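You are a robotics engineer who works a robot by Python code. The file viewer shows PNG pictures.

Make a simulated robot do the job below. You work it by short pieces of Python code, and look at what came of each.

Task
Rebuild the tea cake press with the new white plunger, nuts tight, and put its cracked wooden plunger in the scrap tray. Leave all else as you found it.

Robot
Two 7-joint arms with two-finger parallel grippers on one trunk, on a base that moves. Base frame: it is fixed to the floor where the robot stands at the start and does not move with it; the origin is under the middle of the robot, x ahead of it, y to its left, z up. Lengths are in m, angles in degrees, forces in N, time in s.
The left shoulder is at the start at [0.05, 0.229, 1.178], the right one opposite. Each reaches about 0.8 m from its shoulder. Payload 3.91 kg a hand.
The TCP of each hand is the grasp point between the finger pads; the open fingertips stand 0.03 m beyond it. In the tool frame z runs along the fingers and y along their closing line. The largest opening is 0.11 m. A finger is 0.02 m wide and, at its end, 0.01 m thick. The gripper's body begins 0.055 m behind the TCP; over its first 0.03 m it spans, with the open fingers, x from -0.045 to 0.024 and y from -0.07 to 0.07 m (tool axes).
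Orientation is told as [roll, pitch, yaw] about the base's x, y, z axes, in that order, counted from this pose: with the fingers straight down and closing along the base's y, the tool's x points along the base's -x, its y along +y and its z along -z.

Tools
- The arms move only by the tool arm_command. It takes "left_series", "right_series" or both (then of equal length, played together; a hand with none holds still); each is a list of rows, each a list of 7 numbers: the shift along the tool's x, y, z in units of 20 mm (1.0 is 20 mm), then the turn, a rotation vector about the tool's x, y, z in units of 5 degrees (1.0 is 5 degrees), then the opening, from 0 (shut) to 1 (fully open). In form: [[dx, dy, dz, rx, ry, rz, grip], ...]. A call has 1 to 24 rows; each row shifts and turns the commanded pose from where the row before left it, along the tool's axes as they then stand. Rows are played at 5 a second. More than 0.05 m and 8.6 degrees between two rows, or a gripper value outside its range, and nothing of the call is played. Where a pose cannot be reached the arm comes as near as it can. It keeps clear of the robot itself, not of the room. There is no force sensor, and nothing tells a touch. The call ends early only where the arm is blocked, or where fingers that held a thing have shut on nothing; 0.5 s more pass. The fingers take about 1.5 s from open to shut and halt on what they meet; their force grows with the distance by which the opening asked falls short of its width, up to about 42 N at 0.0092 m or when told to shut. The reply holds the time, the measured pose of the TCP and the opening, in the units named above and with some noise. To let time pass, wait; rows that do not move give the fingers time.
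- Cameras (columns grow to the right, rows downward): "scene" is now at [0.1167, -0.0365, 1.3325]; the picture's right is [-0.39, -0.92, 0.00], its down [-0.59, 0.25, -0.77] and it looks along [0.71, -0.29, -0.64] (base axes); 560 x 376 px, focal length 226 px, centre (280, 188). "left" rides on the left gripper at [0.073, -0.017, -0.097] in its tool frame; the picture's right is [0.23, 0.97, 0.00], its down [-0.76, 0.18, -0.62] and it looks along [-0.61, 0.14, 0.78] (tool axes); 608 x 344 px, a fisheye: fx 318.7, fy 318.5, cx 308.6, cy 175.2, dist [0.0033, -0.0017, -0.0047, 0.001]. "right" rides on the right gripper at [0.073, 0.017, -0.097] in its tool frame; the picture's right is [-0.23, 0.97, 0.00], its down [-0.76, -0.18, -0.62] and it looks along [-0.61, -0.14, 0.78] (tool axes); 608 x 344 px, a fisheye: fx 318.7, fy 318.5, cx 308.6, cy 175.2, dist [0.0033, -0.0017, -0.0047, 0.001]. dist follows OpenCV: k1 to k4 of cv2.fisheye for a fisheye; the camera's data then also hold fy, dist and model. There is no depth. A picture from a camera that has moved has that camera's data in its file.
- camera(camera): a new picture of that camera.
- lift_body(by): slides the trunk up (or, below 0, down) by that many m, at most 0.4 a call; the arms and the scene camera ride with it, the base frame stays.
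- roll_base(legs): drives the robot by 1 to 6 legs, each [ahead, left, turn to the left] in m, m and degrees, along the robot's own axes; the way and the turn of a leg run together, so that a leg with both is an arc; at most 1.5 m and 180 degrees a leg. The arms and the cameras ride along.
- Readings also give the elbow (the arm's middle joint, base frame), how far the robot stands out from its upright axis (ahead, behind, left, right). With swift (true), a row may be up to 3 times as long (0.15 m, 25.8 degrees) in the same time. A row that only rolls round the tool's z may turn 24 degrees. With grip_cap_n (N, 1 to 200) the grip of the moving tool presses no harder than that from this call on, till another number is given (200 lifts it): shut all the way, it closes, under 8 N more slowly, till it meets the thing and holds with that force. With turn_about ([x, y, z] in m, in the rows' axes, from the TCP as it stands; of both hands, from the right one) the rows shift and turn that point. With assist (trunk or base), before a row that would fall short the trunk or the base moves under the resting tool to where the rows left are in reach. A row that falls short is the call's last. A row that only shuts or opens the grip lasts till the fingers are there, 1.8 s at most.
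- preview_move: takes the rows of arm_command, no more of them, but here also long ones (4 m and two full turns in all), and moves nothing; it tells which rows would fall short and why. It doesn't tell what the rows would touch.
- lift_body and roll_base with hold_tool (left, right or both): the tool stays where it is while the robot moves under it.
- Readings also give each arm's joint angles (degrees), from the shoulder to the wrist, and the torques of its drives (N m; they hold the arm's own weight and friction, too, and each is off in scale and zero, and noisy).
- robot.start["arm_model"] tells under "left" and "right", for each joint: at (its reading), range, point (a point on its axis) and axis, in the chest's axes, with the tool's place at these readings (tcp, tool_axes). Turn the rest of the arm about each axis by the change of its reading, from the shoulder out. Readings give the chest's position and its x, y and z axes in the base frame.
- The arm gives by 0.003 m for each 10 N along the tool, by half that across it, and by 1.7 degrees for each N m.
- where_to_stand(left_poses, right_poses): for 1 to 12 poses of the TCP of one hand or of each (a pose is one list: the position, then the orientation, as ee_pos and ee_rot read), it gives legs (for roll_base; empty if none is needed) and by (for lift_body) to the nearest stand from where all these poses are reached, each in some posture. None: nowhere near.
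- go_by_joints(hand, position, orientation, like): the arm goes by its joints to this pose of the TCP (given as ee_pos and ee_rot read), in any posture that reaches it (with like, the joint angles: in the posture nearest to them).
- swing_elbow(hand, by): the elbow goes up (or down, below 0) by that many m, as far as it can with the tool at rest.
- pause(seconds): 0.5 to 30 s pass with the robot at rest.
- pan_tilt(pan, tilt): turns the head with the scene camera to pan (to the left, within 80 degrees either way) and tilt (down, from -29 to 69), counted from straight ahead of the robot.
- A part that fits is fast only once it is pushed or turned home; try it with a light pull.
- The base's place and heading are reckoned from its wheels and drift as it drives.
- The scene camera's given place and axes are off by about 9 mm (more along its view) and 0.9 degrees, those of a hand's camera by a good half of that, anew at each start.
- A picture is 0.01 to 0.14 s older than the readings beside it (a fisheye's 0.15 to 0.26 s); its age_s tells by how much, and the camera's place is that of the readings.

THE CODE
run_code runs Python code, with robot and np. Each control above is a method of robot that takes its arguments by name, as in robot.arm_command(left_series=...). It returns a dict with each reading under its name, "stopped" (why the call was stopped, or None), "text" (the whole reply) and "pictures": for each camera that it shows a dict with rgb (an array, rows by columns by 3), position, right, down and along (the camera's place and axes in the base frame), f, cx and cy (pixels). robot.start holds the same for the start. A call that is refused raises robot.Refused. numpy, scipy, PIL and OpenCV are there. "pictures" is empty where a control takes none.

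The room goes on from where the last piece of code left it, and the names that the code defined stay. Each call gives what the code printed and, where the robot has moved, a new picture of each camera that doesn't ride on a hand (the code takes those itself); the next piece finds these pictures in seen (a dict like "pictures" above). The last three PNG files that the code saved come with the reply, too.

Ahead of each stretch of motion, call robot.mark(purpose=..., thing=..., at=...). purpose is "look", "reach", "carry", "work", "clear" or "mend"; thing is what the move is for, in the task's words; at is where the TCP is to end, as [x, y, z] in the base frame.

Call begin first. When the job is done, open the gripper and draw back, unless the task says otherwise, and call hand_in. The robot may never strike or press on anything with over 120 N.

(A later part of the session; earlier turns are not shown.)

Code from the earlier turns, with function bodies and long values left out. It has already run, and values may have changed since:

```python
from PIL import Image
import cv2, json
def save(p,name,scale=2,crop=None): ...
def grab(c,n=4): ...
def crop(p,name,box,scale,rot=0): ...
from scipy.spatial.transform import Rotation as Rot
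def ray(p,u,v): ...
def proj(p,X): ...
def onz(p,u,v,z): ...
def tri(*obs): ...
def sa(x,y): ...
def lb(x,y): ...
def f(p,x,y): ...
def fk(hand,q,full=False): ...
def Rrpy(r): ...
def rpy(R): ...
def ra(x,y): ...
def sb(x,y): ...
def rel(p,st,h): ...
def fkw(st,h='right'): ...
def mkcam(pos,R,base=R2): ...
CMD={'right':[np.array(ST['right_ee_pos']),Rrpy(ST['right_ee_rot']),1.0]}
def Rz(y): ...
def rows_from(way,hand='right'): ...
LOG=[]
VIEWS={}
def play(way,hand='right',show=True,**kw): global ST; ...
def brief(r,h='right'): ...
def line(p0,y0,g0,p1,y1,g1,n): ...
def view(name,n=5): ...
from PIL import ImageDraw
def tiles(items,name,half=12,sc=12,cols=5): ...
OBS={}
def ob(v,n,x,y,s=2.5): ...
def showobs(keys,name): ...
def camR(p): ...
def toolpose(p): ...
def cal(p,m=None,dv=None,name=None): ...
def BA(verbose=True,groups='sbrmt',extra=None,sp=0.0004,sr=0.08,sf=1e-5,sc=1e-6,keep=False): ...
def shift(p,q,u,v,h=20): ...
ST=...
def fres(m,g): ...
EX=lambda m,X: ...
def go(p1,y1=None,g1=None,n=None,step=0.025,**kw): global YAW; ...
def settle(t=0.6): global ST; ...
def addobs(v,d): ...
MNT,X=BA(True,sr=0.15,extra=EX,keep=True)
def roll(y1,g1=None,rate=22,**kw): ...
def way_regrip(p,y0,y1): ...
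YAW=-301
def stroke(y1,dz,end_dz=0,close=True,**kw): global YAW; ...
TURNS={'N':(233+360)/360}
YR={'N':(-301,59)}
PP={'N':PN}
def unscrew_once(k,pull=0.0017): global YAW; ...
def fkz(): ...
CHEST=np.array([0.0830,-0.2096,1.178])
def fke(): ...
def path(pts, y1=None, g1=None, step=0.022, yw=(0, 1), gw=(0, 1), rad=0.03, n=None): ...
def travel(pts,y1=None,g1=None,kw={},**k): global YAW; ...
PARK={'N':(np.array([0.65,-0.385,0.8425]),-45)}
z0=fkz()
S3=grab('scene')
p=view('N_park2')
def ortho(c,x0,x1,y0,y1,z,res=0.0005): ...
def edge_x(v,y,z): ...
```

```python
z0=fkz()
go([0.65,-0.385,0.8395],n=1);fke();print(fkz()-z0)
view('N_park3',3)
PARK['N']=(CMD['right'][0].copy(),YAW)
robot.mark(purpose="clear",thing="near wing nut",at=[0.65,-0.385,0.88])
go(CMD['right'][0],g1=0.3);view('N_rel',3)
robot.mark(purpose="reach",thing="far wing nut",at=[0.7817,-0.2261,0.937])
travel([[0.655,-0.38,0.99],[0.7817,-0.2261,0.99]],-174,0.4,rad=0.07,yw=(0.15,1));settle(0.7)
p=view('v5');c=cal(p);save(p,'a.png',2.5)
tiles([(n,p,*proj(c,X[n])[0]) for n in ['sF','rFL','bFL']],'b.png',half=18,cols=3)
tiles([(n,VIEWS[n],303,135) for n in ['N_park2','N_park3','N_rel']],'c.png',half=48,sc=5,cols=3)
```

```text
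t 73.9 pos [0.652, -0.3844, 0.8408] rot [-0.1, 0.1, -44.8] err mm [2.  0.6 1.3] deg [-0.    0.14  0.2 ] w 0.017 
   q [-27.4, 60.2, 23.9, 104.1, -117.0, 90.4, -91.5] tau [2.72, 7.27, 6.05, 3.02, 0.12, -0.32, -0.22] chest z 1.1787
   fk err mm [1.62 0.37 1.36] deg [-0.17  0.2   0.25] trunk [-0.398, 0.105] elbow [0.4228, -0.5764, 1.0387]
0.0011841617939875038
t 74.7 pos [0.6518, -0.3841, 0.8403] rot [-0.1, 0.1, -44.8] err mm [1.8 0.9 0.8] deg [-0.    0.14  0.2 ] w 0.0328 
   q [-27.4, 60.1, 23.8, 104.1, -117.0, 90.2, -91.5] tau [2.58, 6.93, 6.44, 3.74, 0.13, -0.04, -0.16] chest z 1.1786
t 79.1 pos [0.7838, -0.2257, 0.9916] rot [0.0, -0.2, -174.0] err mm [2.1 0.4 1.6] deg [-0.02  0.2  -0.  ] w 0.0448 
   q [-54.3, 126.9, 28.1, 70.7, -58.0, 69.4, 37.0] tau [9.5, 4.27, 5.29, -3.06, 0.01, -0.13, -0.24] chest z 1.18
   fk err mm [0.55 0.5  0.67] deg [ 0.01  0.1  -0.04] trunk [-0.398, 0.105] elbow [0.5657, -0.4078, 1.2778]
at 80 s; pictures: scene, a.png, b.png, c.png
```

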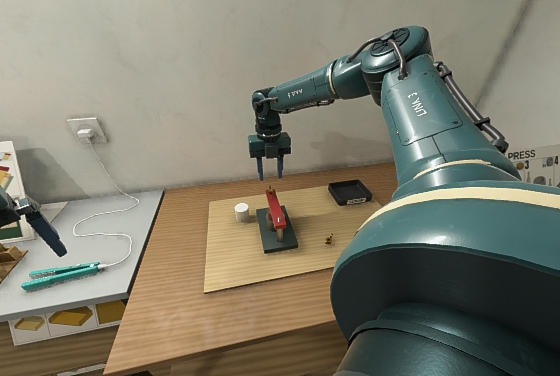

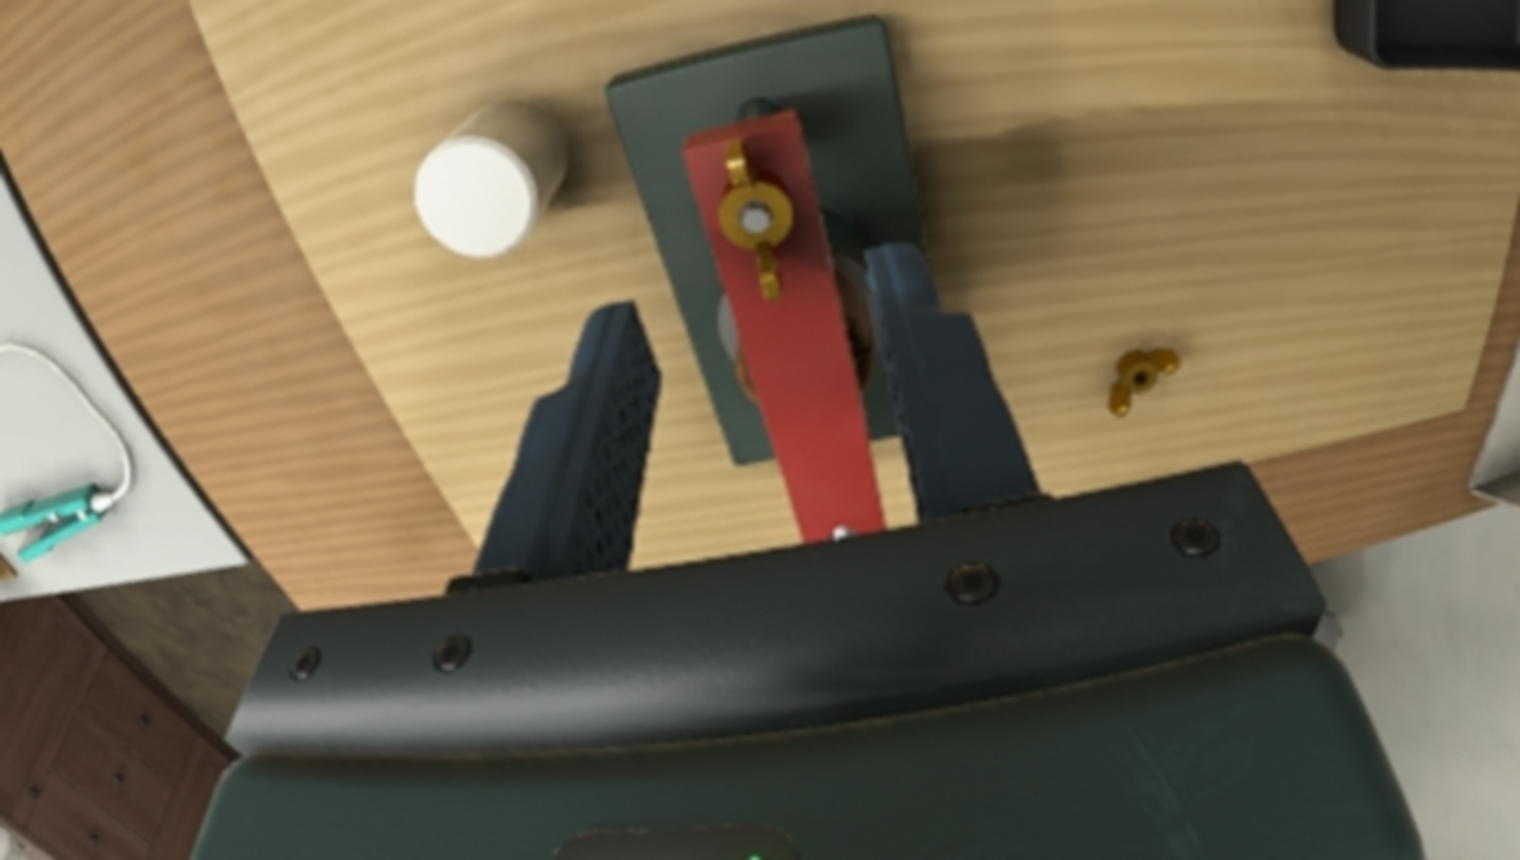

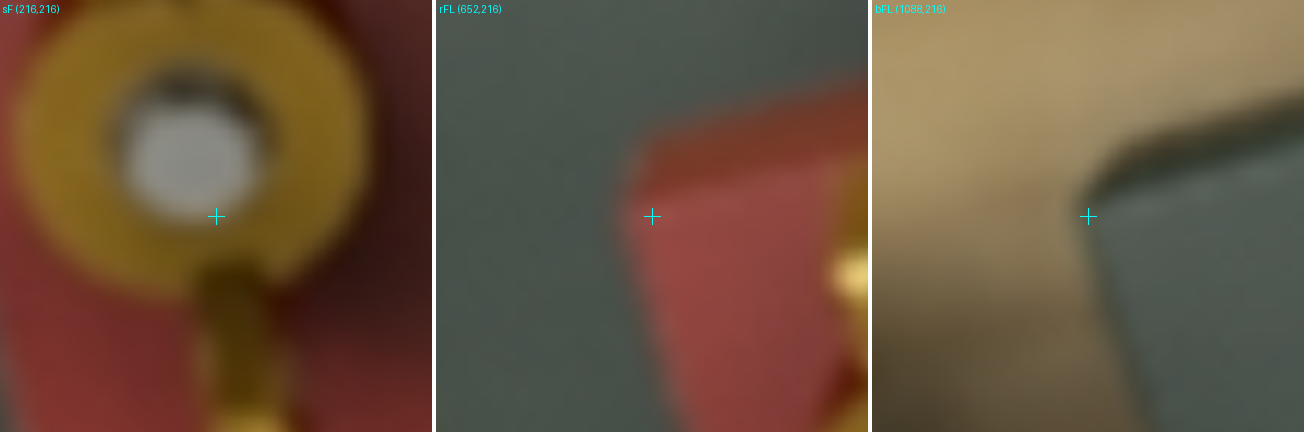

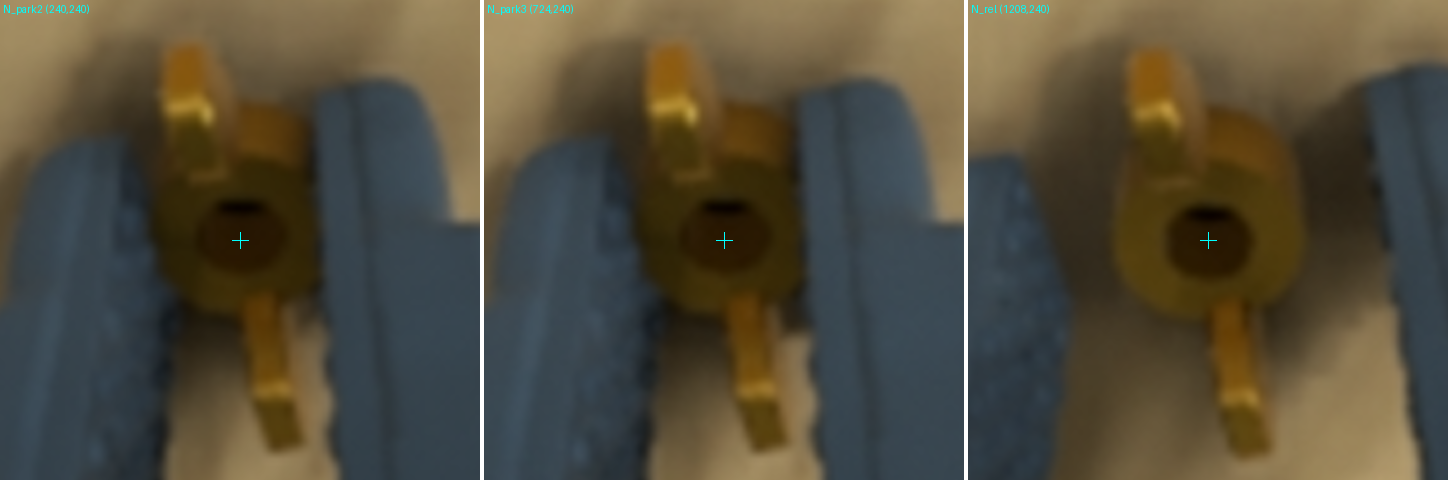

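```python
c=cal(VIEWS['v5'])
uv=proj(c,X['sF'])[0]+np.array([-25,-53])/12
sF=onz(c,*uv,0.919);print(sF,np.linalg.norm(sF-X['sN']),np.degrees(np.arctan2(*(sF-X['sN'])[1::-1])))
OBS[('v5','sF')]=uv
print('white top',tri((c,476/2.5,197/2.5),(cal(VIEWS['v0']),180+671/7,30+1038/7),(cal(VIEWS['v1']),1144/2.5,277/2.5)))
PF=np.r_[sF[:2]+[0.0003,0.0002],0.937]
robot.mark(purpose="reach",thing="far wing nut",at=PF.tolist())
go(PF,-174,0.36,n=4);settle();fke()
p=view('v6');c=cal(p)
tiles([(n,VIEWS[n],303,135) for n in ['v4','v6']],'c.png',half=30,sc=12,cols=2)
save(p,'a.png',2)
for y in [30,35,40,45,50,-305,-310,-315,-320,-325]:
    print(y,robot.preview_move(right_series=rows_from(line(PF,YAW,0.36,PF,y,0.36,int(np.ceil(abs(y-YAW)/20)))))['text'][:130])
```

```text
[ 0.7847 -0.2252  0.919 ] 0.12892525808230348 6.456638281613772
white top (array([ 0.7815, -0.1295,  0.8547]), [0.0002, 0.0002, 0.0004])
t 81.2 pos [0.7843, -0.2233, 0.9385] rot [0.0, -0.2, -173.9] err mm [-0.7  1.7  1.5] deg [-0.02  0.2   0.1 ] w 0.0389 
   q [-62.3, 128.1, 28.4, 68.6, -56.7, 62.8, 35.8] tau [10.16, 3.15, 4.49, -3.16, 0.03, -0.08, -0.13] chest z 1.18
   fk err mm [-0.35  1.37 -0.29] deg [-0.06  0.14  0.2 ] trunk [-0.398, 0.105] elbow [0.5708, -0.3952, 1.2536]
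30 every row is in reach
35 every row is in reach
40 every row is in reach
45 right hand would fall short: row 11 (row 11: joint 1, 7 at its end (1 is at the shoulder); short by 0.003 m and 7.0 degrees; anoth
50 right hand would fall short: row 12 (row 12: joint 1, 7 at its end (1 is at the shoulder); short by 0.001 m and 12.0 degrees; anot
-305 every row is in reach
-310 every row is in reach
-315 every row is in reach
-320 every row is in reach
-325 every row is in reach
at 82 s; pictures: scene, c.png, a.png
```

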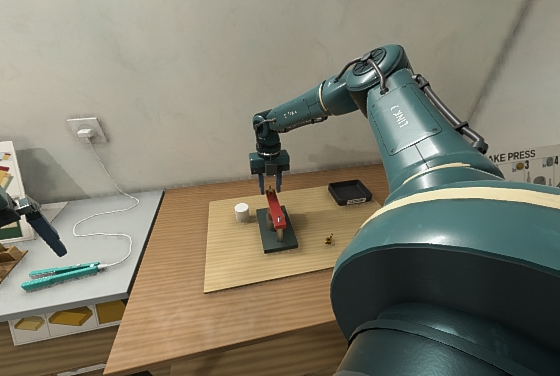

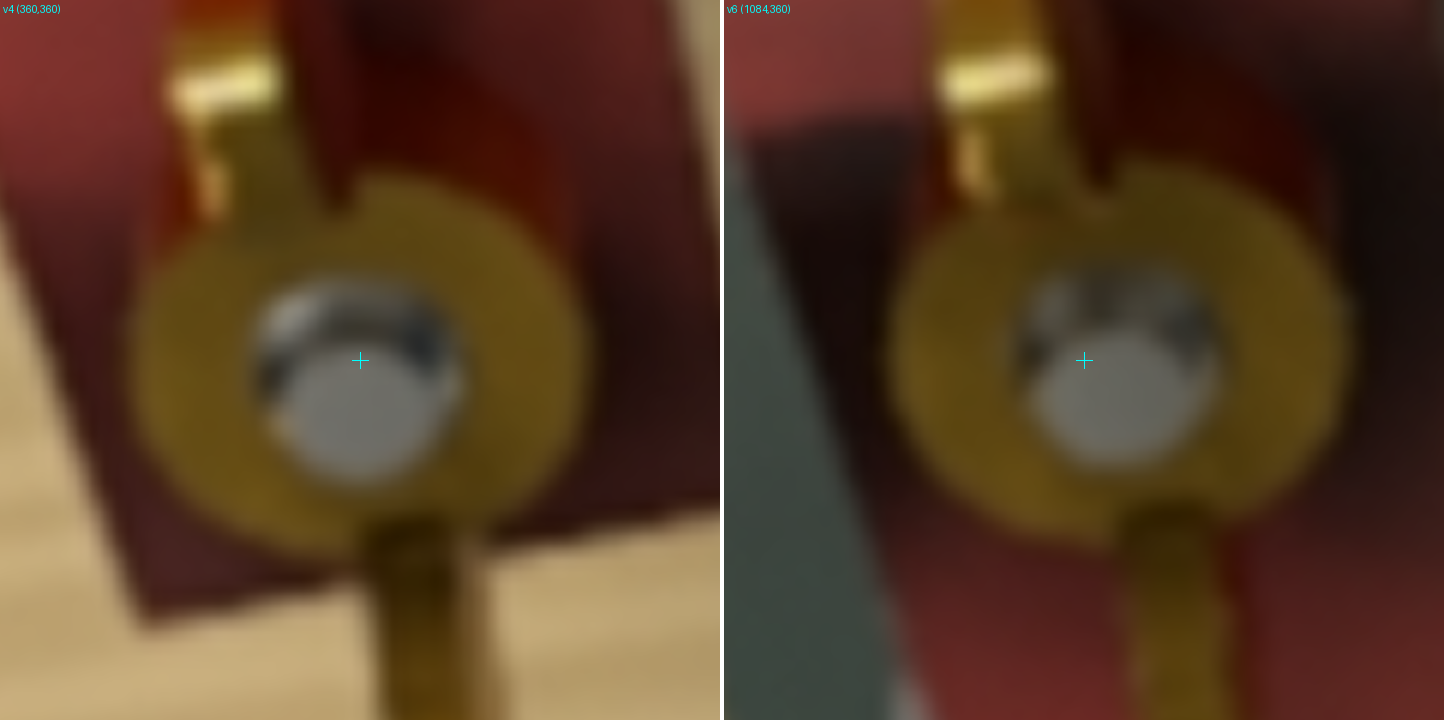

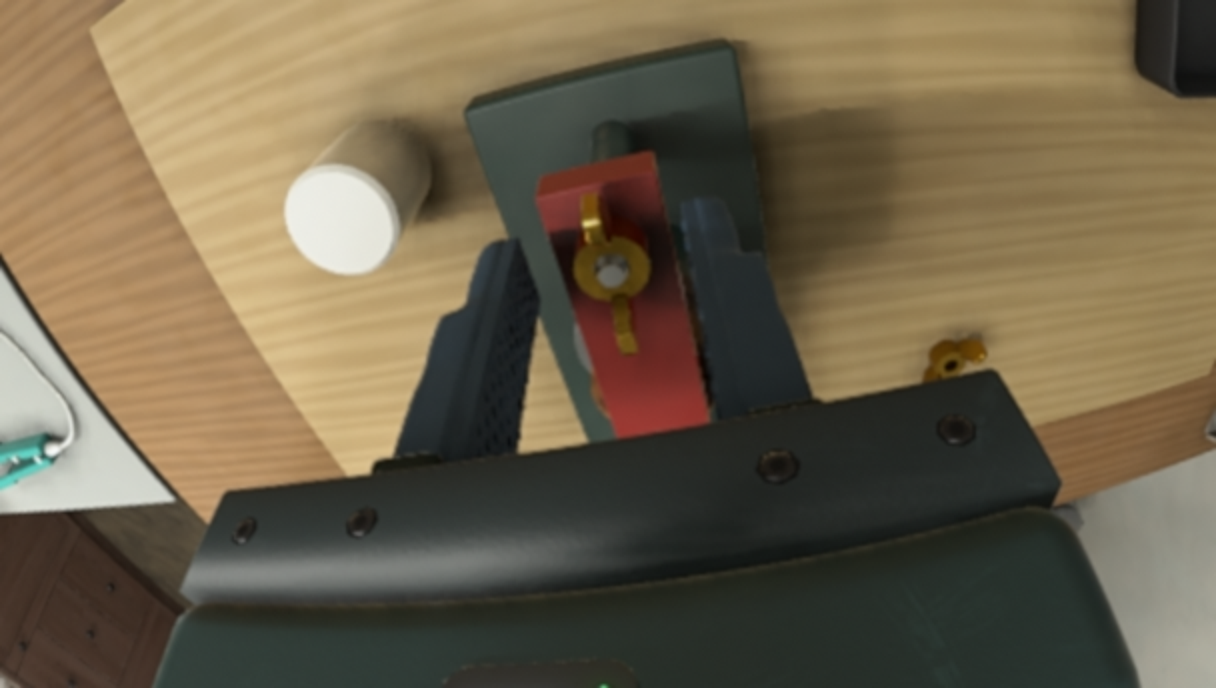

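```python
PF=np.array([0.7850,-0.2255,0.937]);PP['F']=PF;YR['F']=(-320,35)
robot.mark(purpose="work",thing="far wing nut",at=[0.785,-0.2255,0.944])
w=[(PF,Rz(YAW),0.28),(PF,Rz(YAW),0.0)]+line(PF,-174,0,PF,-158,0,2)+line(PF,-158,0,PF+[0,0,0.0007],35,0,10)
t=robot.preview_move(right_series=rows_from(w))['text'];print(t);assert 'every row' in t
play(w);YAW=35;TURNS['F']=209/360;settle(0.5);fke()
p=view('F0');c=cal(p);save(p,'a.png',2)
tiles([(n,VIEWS[n],303,135) for n in ['g3','F0']],'c.png',half=30,sc=10,cols=2)
print(robot.preview_move(right_series=rows_from(way_regrip(PF+[0,0,0.0007],35,-320)))['text'])
```

```text
every row is in reach
t 85.9 pos [0.7844, -0.2255, 0.9386] rot [0.1, 0.3, 35.3] err mm [-0.6  0.   0.9] deg [-0.09  0.3   0.3 ] w 0.0168 
   q [-64.3, 125.7, 33.9, 68.8, -61.2, 65.3, -171.9] tau [11.07, 3.37, 6.18, -4.64, -0.39, -0.93, -0.25] chest z 1.1796
   fk err mm [-0.59 -0.04 -0.26] deg [-0.14  0.26  0.31] trunk [-0.398, 0.105] elbow [0.5732, -0.4005, 1.2472]
every row is in reach
at 86 s; pictures: scene, a.png, c.png
```

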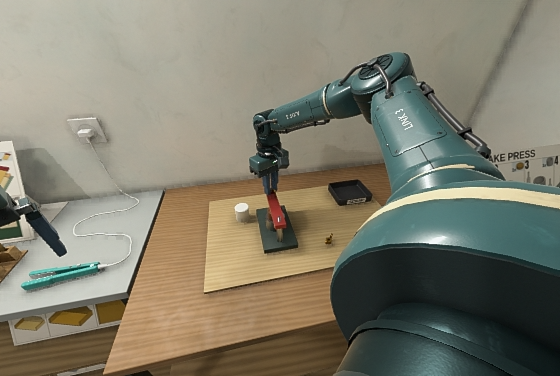

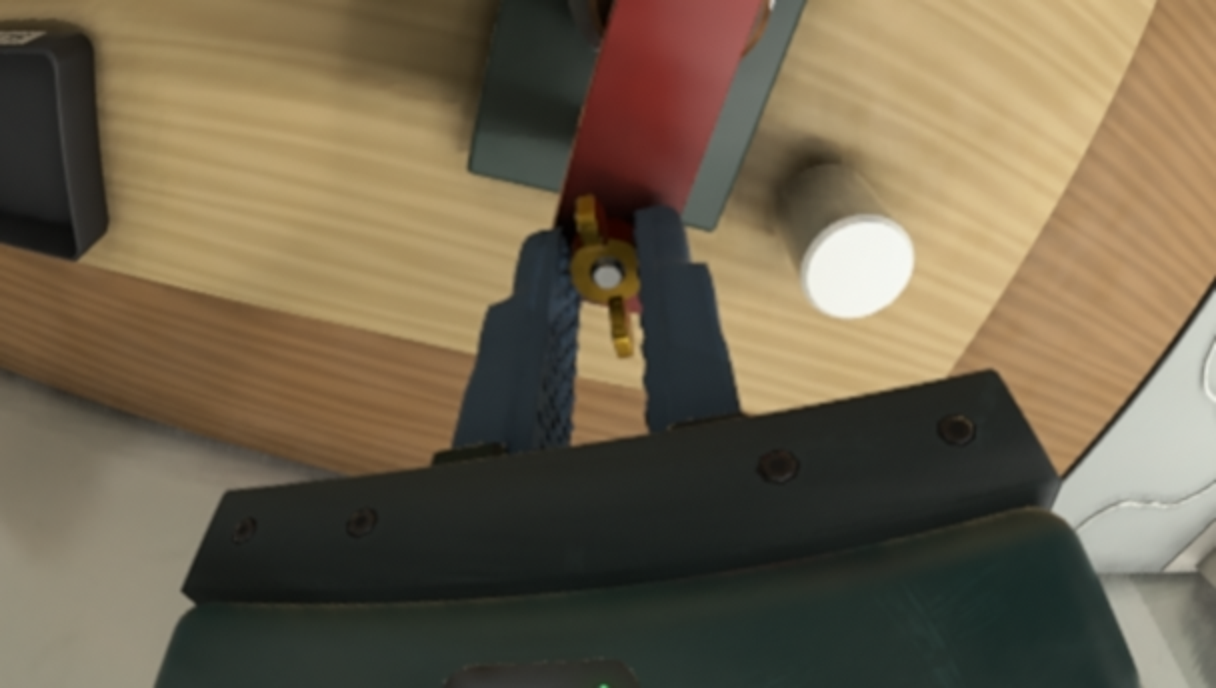

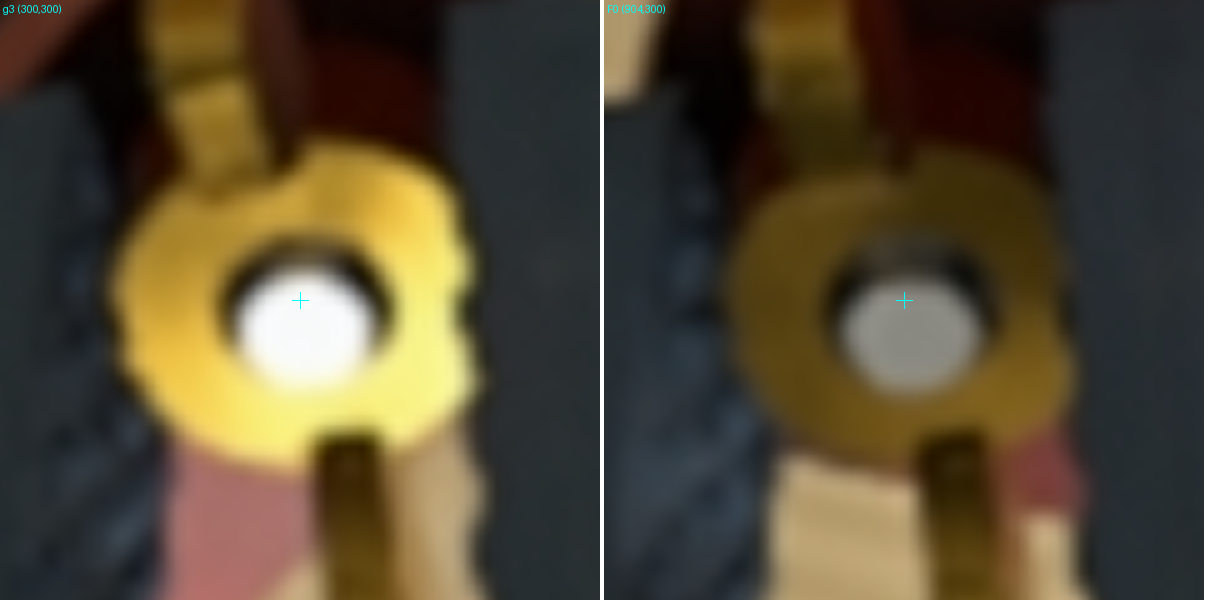

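```python
YR['F']=(-323,35);PF=np.array([0.7846,-0.2255,0.937]);PP['F']=PF
t=robot.preview_move(right_series=rows_from(way_regrip(PF+[0,0,0.0007],35,-323)))['text'];print(t);assert 'every row' in t
seq=['F0']
for i in range(4):
    seq.append(unscrew_once('F',pull=0.0017 if i>=3 else 0));fke()
tiles([(n,VIEWS[n],303,135) for n in seq[-4:]],'c.png',half=44,sc=4,cols=4)
save(VIEWS[seq[-1]],'a.png',2)
```

```text
every row is in reach
t 96.2 pos [0.7857, -0.2244, 0.9406] rot [-0.1, 0.1, 35.1] err mm [1.1 1.1 1.6] deg [-0.14  0.02  0.1 ] w 0.0168 
   q [-64.0, 125.6, 34.3, 68.9, -61.7, 65.7, -171.4] tau [10.39, 3.4, 5.89, -4.1, -0.07, -0.11, -0.21] chest z 1.1779
F1.58 cam z err mm 2.62 fk z 0.0017434070177845262
   fk err mm [0.42 0.89 1.74] deg [-0.14  0.04  0.11] trunk [-0.398, 0.105] elbow [0.572, -0.4027, 1.2453]
t 106.1 pos [0.7858, -0.2246, 0.9424] rot [0.0, 0.1, 35.2] err mm [1.2 0.9 2.2] deg [-0.06  0.08  0.2 ] w 0.0168 
   q [-63.9, 125.7, 34.0, 68.8, -61.4, 65.6, -171.6] tau [9.91, 3.03, 4.98, -2.54, 0.13, -0.1, -0.29] chest z 1.1783
F2.57 cam z err mm 1.99 fk z 0.000658073716451546
   fk err mm [0.7  0.56 0.66] deg [-0.12  0.05  0.11] trunk [-0.398, 0.105] elbow [0.5716, -0.4023, 1.2473]
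t 115.9 pos [0.7858, -0.2244, 0.9436] rot [0.0, -0.1, 35.0] err mm [1.2 1.1 2.1] deg [ 0.06 -0.08  0.  ] w 0.0161 
   q [-63.8, 125.2, 34.7, 69.1, -62.1, 65.9, -171.2] tau [9.47, 2.86, 5.03, -3.2, 0.0, -0.06, -0.12] chest z 1.1782
F3.56 cam z err mm 0.83 fk z 0.0014089790736863117
   fk err mm [0.69 0.36 1.41] deg [ 0.07 -0.09 -0.03] trunk [-0.398, 0.105] elbow [0.5703, -0.4051, 1.2471]
t 125.8 pos [0.7852, -0.2246, 0.9475] rot [0.1, -0.2, 35.4] err mm [0.6 0.9 3.1] deg [ 0.2  -0.11  0.4 ] w 0.0157 
   q [-63.1, 125.2, 34.4, 69.3, -62.0, 66.1, -171.5] tau [9.7, 3.21, 5.46, -3.45, 0.14, 0.05, -0.2] chest z 1.1778
F4.56 cam z err mm 2.69 fk z 0.0022466162576239013
   fk err mm [0.82 0.78 2.25] deg [ 0.19 -0.2   0.32] trunk [-0.398, 0.105] elbow [0.5692, -0.4032, 1.2526]
at 126 s; pictures: scene, c.png, a.png
```

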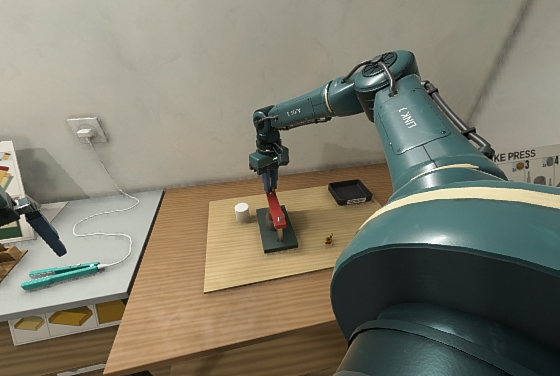

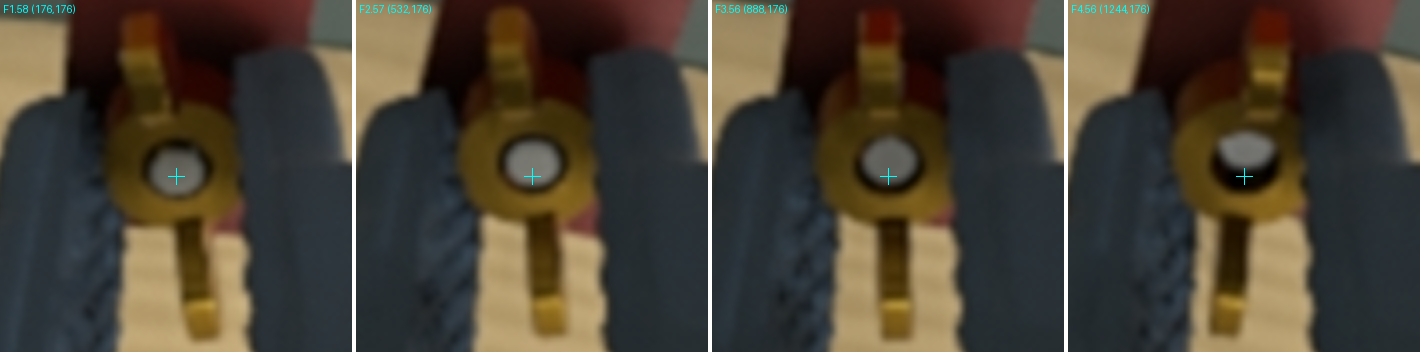

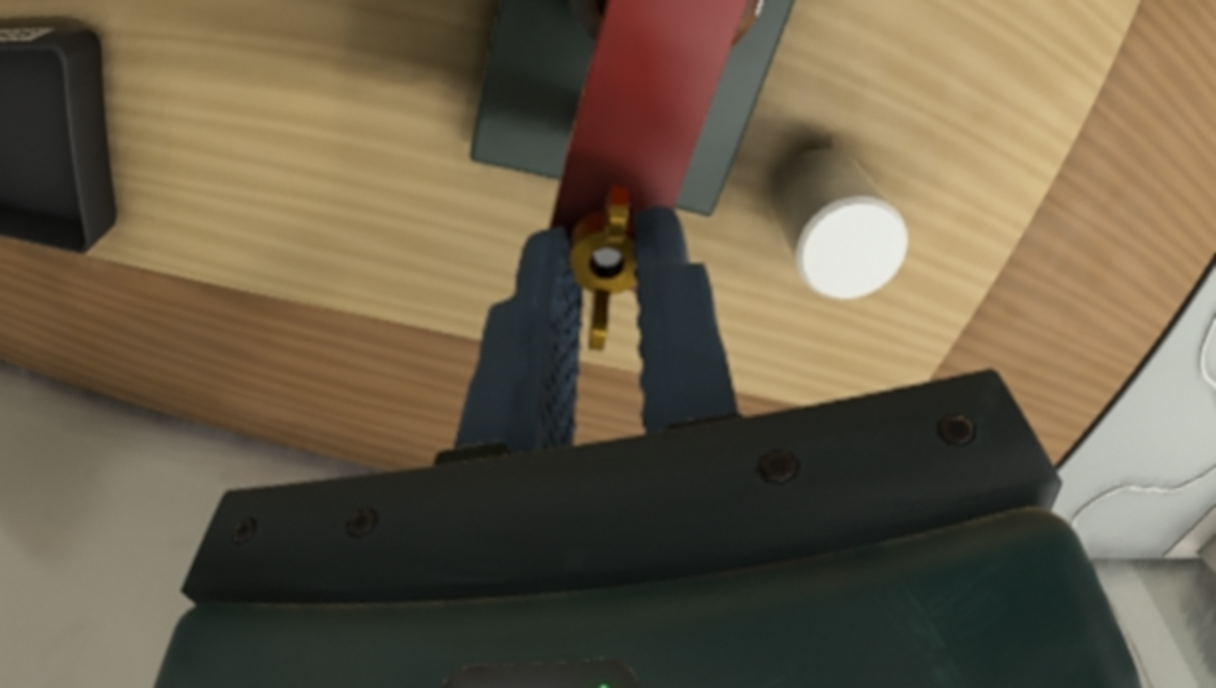

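```python
for c_,R_,r_ in LOG[-8:]:
    t,R=fkw(r_);t=t-np.array(r_['chest position'])+CHEST;print(np.round((t-c_)*1e3,1),np.round(np.degrees(Rot.from_matrix(R@R_.T).as_rotvec()),2),r_['right_joint angles'],r_['text'][:60].replace('\n',' | '))
robot.mark(purpose="carry",thing="far wing nut",at=[0.735,-0.375,0.844])
z0=fkz()
go(CMD['right'][0]+[0,0,0.004],n=2);print(fkz()-z0)
assert fkz()-z0>-0.0015
go(np.r_[PF[:2],0.972],25,n=4);settle(0.5);fke()
p=view('F_up2');c=cal(p)
tiles([(n,VIEWS[n],303,130) for n in ['N_up2','F_up2']],'c.png',half=50,sc=7,cols=2)
```

```text
[0.3 0.9 1.6] [-0.04 -0.12  0.09] [-56.2, 143.9, -0.5, 69.1, -24.2, 51.7, 169.8] time: 91.0 | left_ee_pos: [0.4259, 0.1496, 1.0852] | left_ee_rot
[0.4 0.9 1.7] [-0.14  0.04  0.11] [-64.0, 125.6, 34.3, 68.9, -61.7, 65.7, -171.4] time: 96.2 | left_ee_pos: [0.426, 0.1497, 1.0852] | left_ee_rot:
[0.4 0.3 0.7] [-0.15 -0.05 -0.27] [-56.2, 143.4, 0.2, 69.0, -25.3, 52.1, 170.7] time: 100.7 | left_ee_pos: [0.4258, 0.1496, 1.0851] | left_ee_ro
[0.7 0.6 0.7] [-0.12  0.05  0.11] [-63.9, 125.7, 34.0, 68.8, -61.4, 65.6, -171.6] time: 106.1 | left_ee_pos: [0.4258, 0.1497, 1.0852] | left_ee_ro
[0.8 0.7 1.9] [-0.09 -0.11  0.  ] [-55.9, 143.2, 0.5, 69.0, -25.8, 52.4, 170.7] time: 110.6 | left_ee_pos: [0.4258, 0.1498, 1.0852] | left_ee_ro
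[0.7 0.4 1.4] [ 0.07 -0.09 -0.03] [-63.8, 125.2, 34.7, 69.1, -62.1, 65.9, -171.2] time: 115.9 | left_ee_pos: [0.4258, 0.1497, 1.0851] | left_ee_ro
[0.3 0.9 1.8] [-0.06 -0.02 -0.07] [-55.7, 143.8, -0.4, 69.1, -24.5, 52.3, 170.1] time: 120.3 | left_ee_pos: [0.4258, 0.1498, 1.0852] | left_ee_ro
[0.8 0.8 2.2] [ 0.19 -0.2   0.32] [-63.1, 125.2, 34.4, 69.3, -62.0, 66.1, -171.5] time: 125.8 | left_ee_pos: [0.4259, 0.1497, 1.0852] | left_ee_ro
t 126.4 pos [0.7857, -0.2248, 0.9505] rot [0.1, -0.2, 35.2] err mm [1.1 0.7 2.1] deg [ 0.2  -0.11  0.2 ] w 0.0157 
   q [-62.6, 125.1, 34.4, 69.4, -62.0, 66.6, -171.4] tau [10.04, 3.64, 5.45, -3.41, 0.21, 0.06, -0.16] chest z 1.1778
-0.0004862304492969649
t 127.8 pos [0.7862, -0.2243, 0.9755] rot [-0.1, 0.2, 24.9] err mm [1.6 1.2 3.5] deg [-0.18  0.14 -0.1 ] w 0.0157 
   q [-58.8, 125.6, 32.9, 69.5, -61.0, 69.4, -161.3] tau [10.0, 3.66, 5.17, -2.99, 0.04, -0.14, -0.13] chest z 1.1778
   fk err mm [0.56 0.01 2.4 ] deg [-0.09  0.06 -0.14] trunk [-0.398, 0.105] elbow [0.5669, -0.406, 1.263]
at 128 s; pictures: scene, c.png
```

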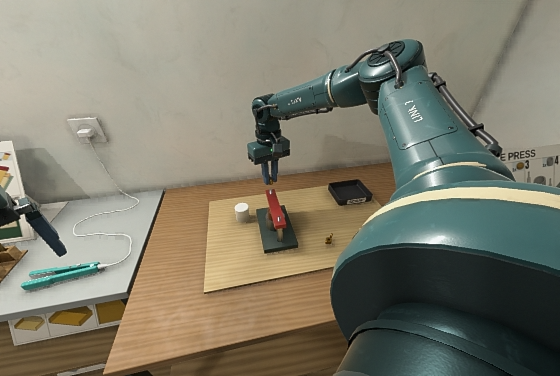

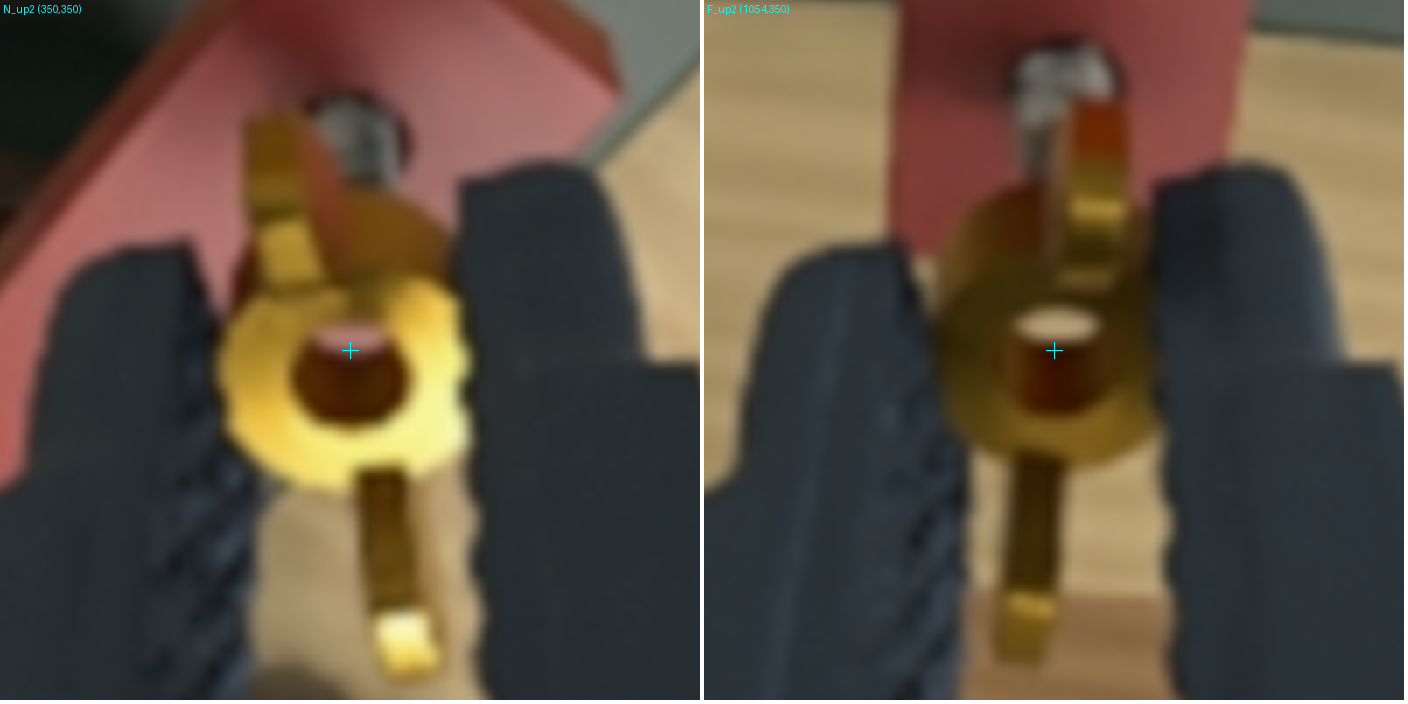

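```python
CMD['right'][0]=CMD['right'][0]+[0.0001,0.0001,0.0017]
CHEST=np.array([0.0830,-0.2096,1.178])-[0.0004,0.0003,0.0004]
def fkp(st=None):
    st=st or ST;t,R=fkw(st);return t-np.array(st['chest position'])+CHEST
def fkz(): return fkp()[2]-CMD['right'][0][2]
travel([[0.735,-0.375,0.974],[0.735,-0.375,0.848]],-45,rad=0.06)
z0=fkz()
go([0.735,-0.375,0.8422],n=2);fke();print(fkz()-z0)
p=view('F_park');save(p,'a.png',2)
```

```text
t 131.1 pos [0.7356, -0.3745, 0.8485] rot [0.0, -0.2, -45.0] err mm [0.6 0.5 0.5] deg [-0.14 -0.14  0.  ] w 0.0157 
   q [-50.6, 104.7, 12.1, 83.6, -73.3, 52.8, -96.1] tau [5.66, 6.06, 5.64, -1.96, 0.18, -0.13, -0.22] chest z 1.1778
   fk err mm [-0.22  0.99  0.08] deg [-0.06 -0.02  0.02] trunk [-0.398, 0.105] elbow [0.5358, -0.5113, 1.2166]
t 131.7 pos [0.7363, -0.3745, 0.843] rot [-0.1, -0.2, -45.0] err mm [1.3 0.5 0.8] deg [-0.21 -0.07 -0.  ] w 0.0157 
   q [-52.6, 105.3, 12.7, 83.0, -72.6, 51.6, -96.5] tau [6.17, 5.91, 5.43, -1.88, 0.07, -0.11, -0.18] chest z 1.1778
   fk err mm [0.3  0.13 0.32] deg [-0.2  -0.09  0.11] trunk [-0.398, 0.105] elbow [0.5395, -0.508, 1.2139]
0.00024237119858683265
at 132 s; pictures: scene, a.png
```

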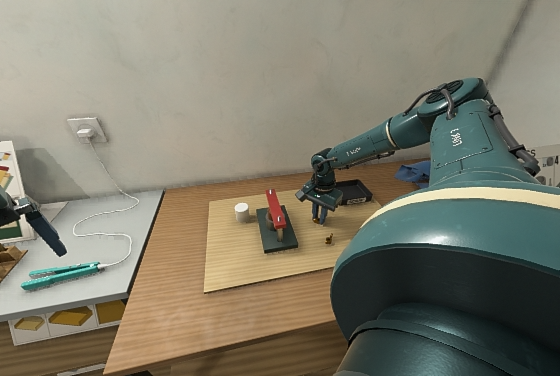

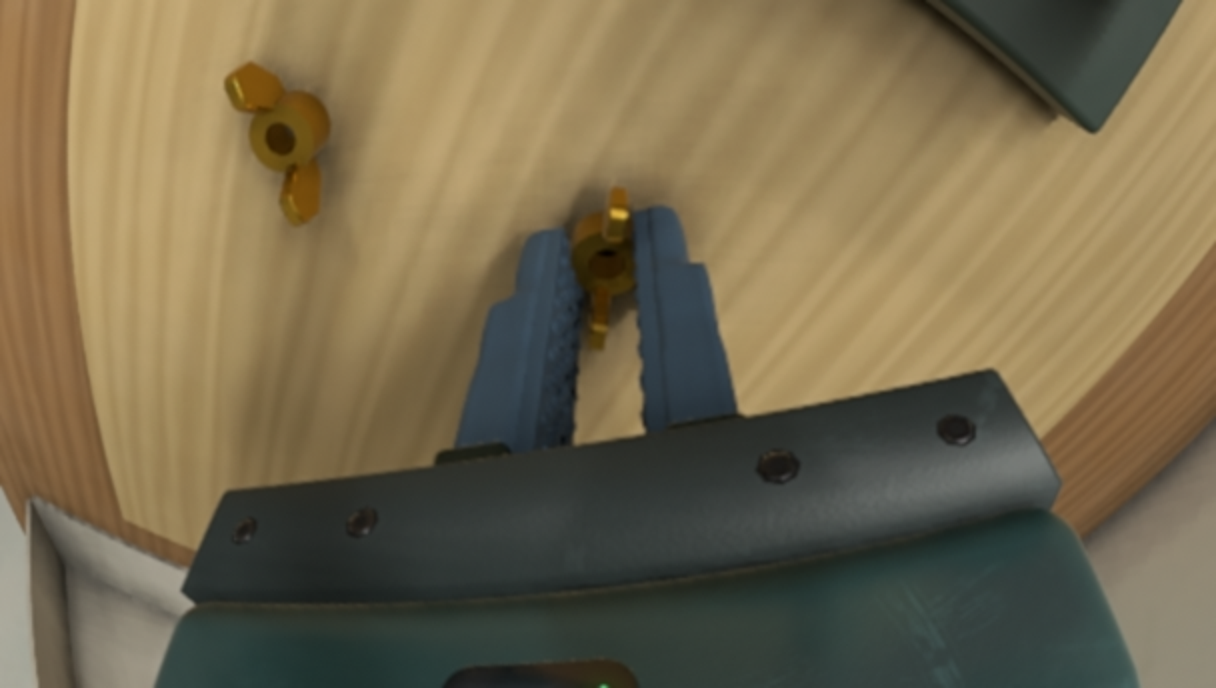

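```python
PARK['F']=(CMD['right'][0].copy(),YAW)
robot.mark(purpose="clear",thing="far wing nut",at=[0.735,-0.375,0.88])
go(CMD['right'][0],g1=0.32);view('F_rel',3)
PC=np.array([0.7207,-0.2326,0.925])
robot.mark(purpose="reach",thing="red crossbar",at=PC.tolist())
travel([[0.735,-0.372,0.985],[PC[0],PC[1],0.985]],6.4,0.5,rad=0.06,yw=(0.2,1),gw=(0.3,1));settle(0.7)
p=view('v7');c=cal(p);save(p,'a.png',2.5)
tiles([(n,VIEWS[n],303,135) for n in ['F_park','F_rel','N_rel']],'c.png',half=48,sc=5,cols=3)
tiles([('g2',VIEWS['g2'],297,93),('v6',VIEWS['v6'],297,93)],'b.png',half=40,sc=9,cols=2)
```

```text
t 132.5 pos [0.7364, -0.3744, 0.8431] rot [0.0, -0.2, -45.0] err mm [1.4 0.6 0.9] deg [-0.14 -0.14  0.  ] w 0.0349 
   q [-52.6, 105.3, 12.7, 83.0, -72.6, 51.6, -96.5] tau [5.93, 5.65, 5.26, -1.71, 0.11, -0.07, -0.15] chest z 1.1778
t 135.7 pos [0.7219, -0.2319, 0.9854] rot [0.1, -0.1, 6.6] err mm [1.2 0.7 0.4] deg [ 0.11 -0.09  0.2 ] w 0.0557 
   q [-44.1, 119.9, 24.3, 89.9, -67.3, 67.8, -131.0] tau [8.43, 4.84, 5.93, -2.39, 0.08, -0.11, -0.11] chest z 1.1776
   fk err mm [ 0.53  1.05 -0.1 ] deg [-0.02 -0.07  0.16] trunk [-0.398, 0.105] elbow [0.5487, -0.4541, 1.2795]
at 136 s; pictures: scene, a.png, c.png, b.png
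```

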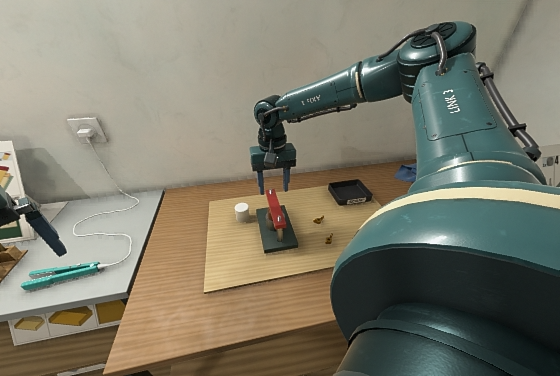

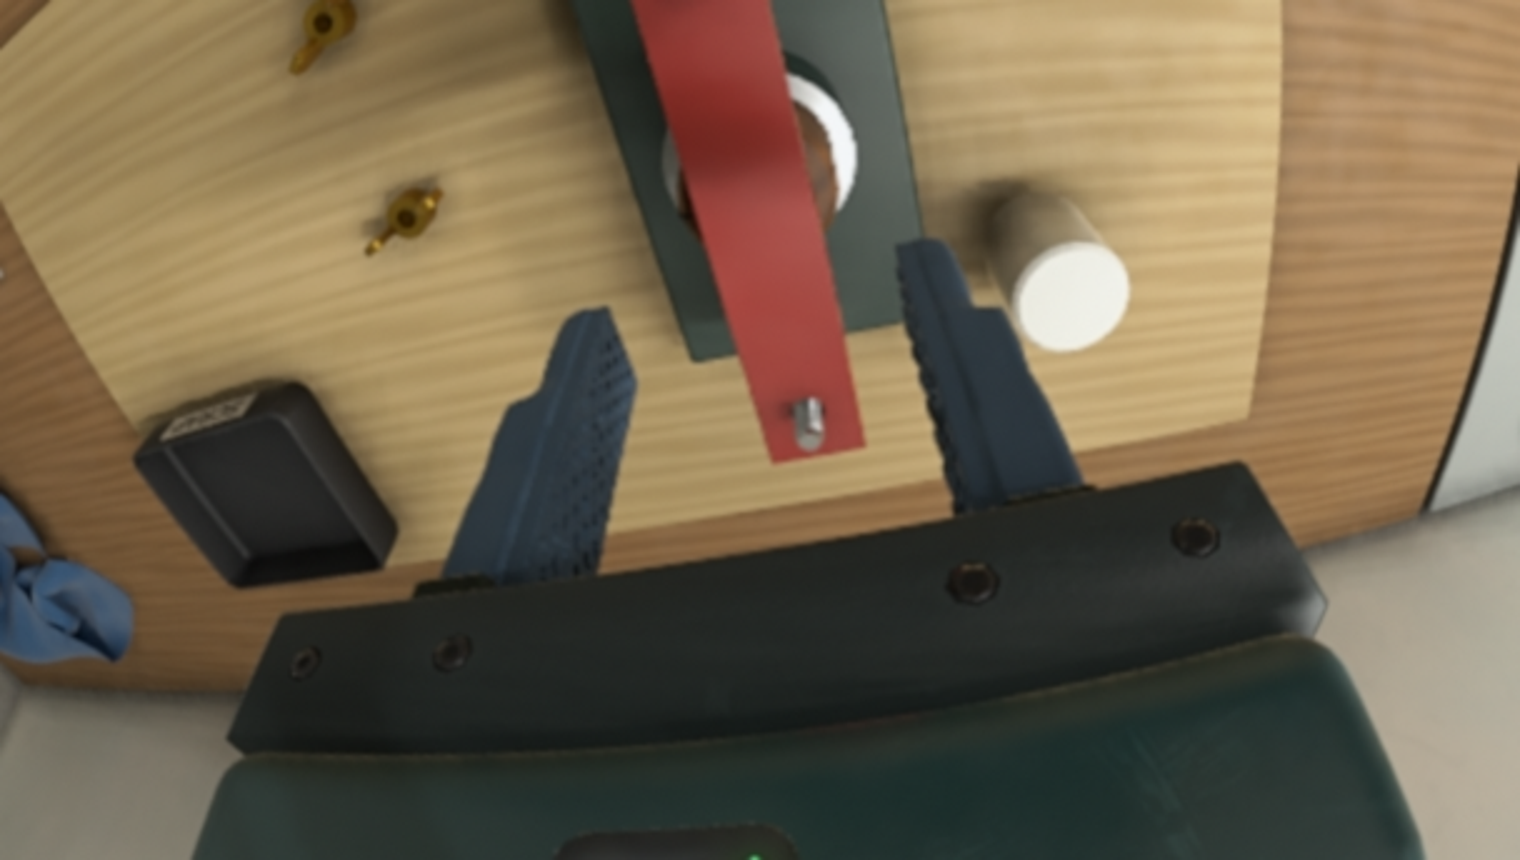

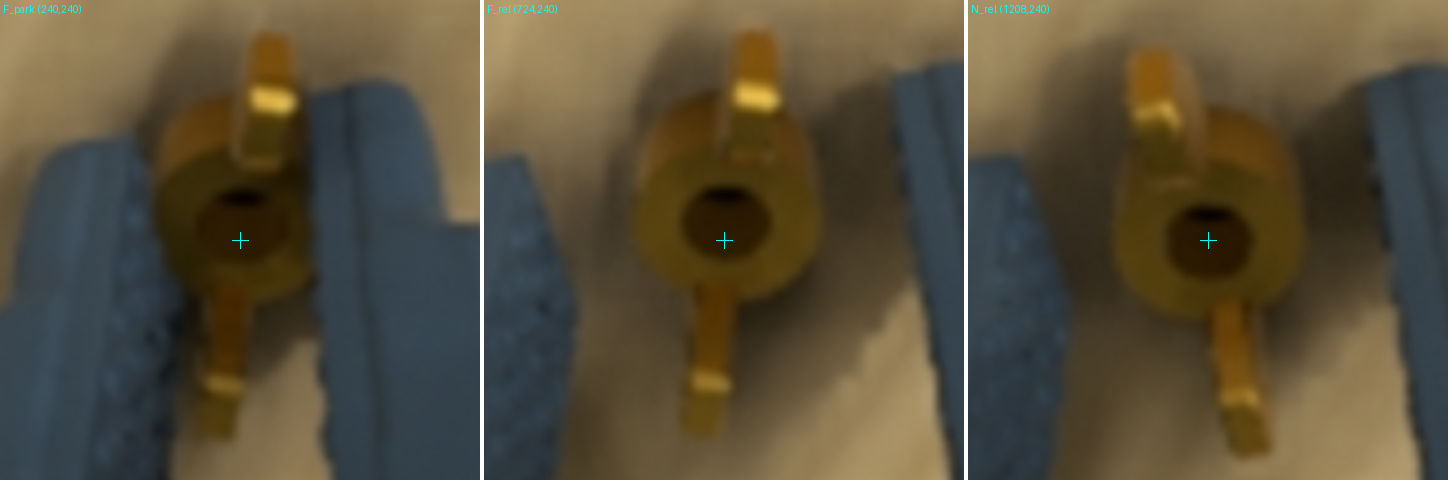

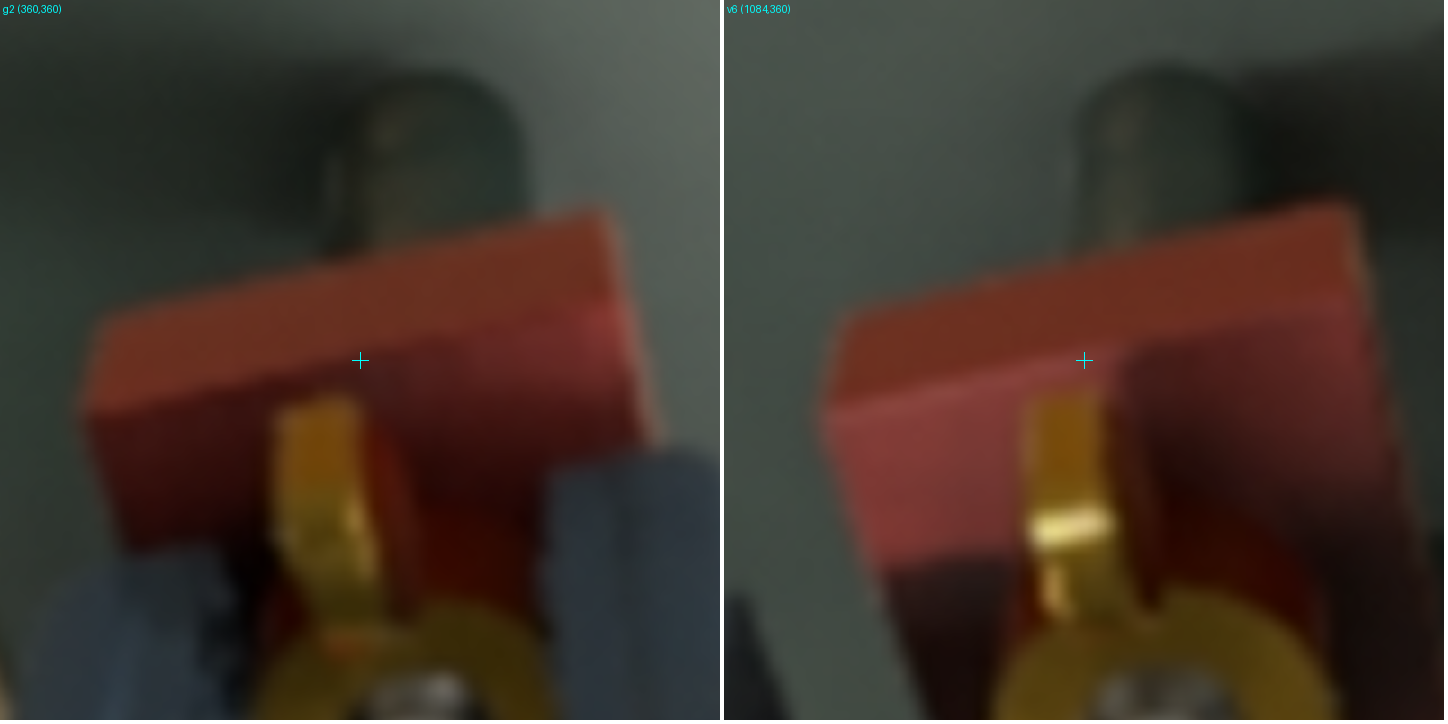

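```python
def calf(p):
    dv=np.zeros(6);dv[:3]=0.7*(fkp(p['st'])-p['cmd'][0]);return cal(p,dv=dv)
c=calf(VIEWS['g2'])
def t2(x,y): return 297+(x-360)/9,93+(y-360)/9
top=onz(c,*t2(350,355),0.9043);o,d=ray(c,*t2(353,259));print('bar end',top,'bottom z',o[2]+d[2]*(top[0]-o[0])/d[0])
c=calf(VIEWS['v7'])
for n,xy in dict(FR=(773,464),FL=(866,447),Rn=(632,2),Ln=(771,2)).items(): print(n,onz(c,xy[0]/2.5,xy[1]/2.5,0.9043))
print('far stud',onz(c,811/2.5,443/2.5,0.919))
c0=cal(VIEWS['v0']);c2=cal(VIEWS['v2']);cF=calf(VIEWS['F0'])
print('tray FL',tri(f(c,384,570),f(c0,209,373),(cF,77/2,260/2),f(c2,1394,325)))
print('tray FR',tri(f(c,235,588),f(c0,83,327),f(c2,1396,468)))
print('tray NR',tri(f(c,133,459),f(c0,70,207)))
print('tray NL',tri(f(c,275,415),f(c0,211,252),(cF,55/2,52/2),f(c2,1240,392)))
print('white',tri(f(c,1071,296),(cF,857/2,266/2),(calf(VIEWS['v6']),343/2,219/2),f(calf(VIEWS['v5']),476,197)))
def orth(c,cx,cy,h,z,name=None,res=0.0002,marks=()):
    im=Image.fromarray(ortho(c,cx-h,cx+h-1e-9,cy-h,cy+h-1e-9,z,res));d=ImageDraw.Draw(im);n=im.width
    for (x,y,r) in marks:
        u=n/2-(y-cy)/res-1;v=n/2-(x-cx)/res-1;d.ellipse([u-r/res,v-r/res,u+r/res,v+r/res],outline=(0,255,255))
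    if name: im.save(name)
    return im
def side(ims,name):
    o=Image.new('RGB',(sum(i.width+4 for i in ims),max(i.height for i in ims)));x=0
    for i in ims: o.paste(i,(x,0));x+=i.width+4
    o.save(name)
side([orth(calf(VIEWS[v]),0.7815,-0.1295,0.03,0.8547,res=0.00016,marks=[(0.7815,-0.1295,0.02)]) for v in ['v5','v6','F0','v7']],'a.png')
side([orth(c,0.7207,-0.2326,0.09,0.9043,res=0.00025,marks=[(0.7207,-0.2326,0.0145),(0.7848,-0.2254,0.004)]),orth(c,0.89,-0.53,0.09,0.832,res=0.00025)],'b.png')
```

```text
bar end [ 0.6394 -0.2411  0.9043] bottom z 0.8905318248295728
FR [ 0.8026 -0.2383  0.9043]
FL [ 0.7992 -0.2094  0.9043]
Rn [ 0.6628 -0.2543  0.9043]
Ln [ 0.6674 -0.2231  0.9043]
far stud [ 0.7837 -0.2255  0.919 ]
tray FL (array([ 0.9096, -0.4552,  0.8359]), [0.0014, 0.0014, 0.0005, 0.0005])
tray FR (array([ 0.927 , -0.5819,  0.8332]), [0.0005, 0.0003, 0.0007])
tray NR (array([ 0.8233, -0.5932,  0.8339]), [0.0012, 0.0012])
tray NL (array([ 0.801 , -0.4578,  0.8423]), [0.0035, 0.0008, 0.0017, 0.0034])
white (array([ 0.7818, -0.1301,  0.8542]), [0.0007, 0.0009, 0.0004, 0.0006])
at 136 s; pictures: a.png, b.png
```

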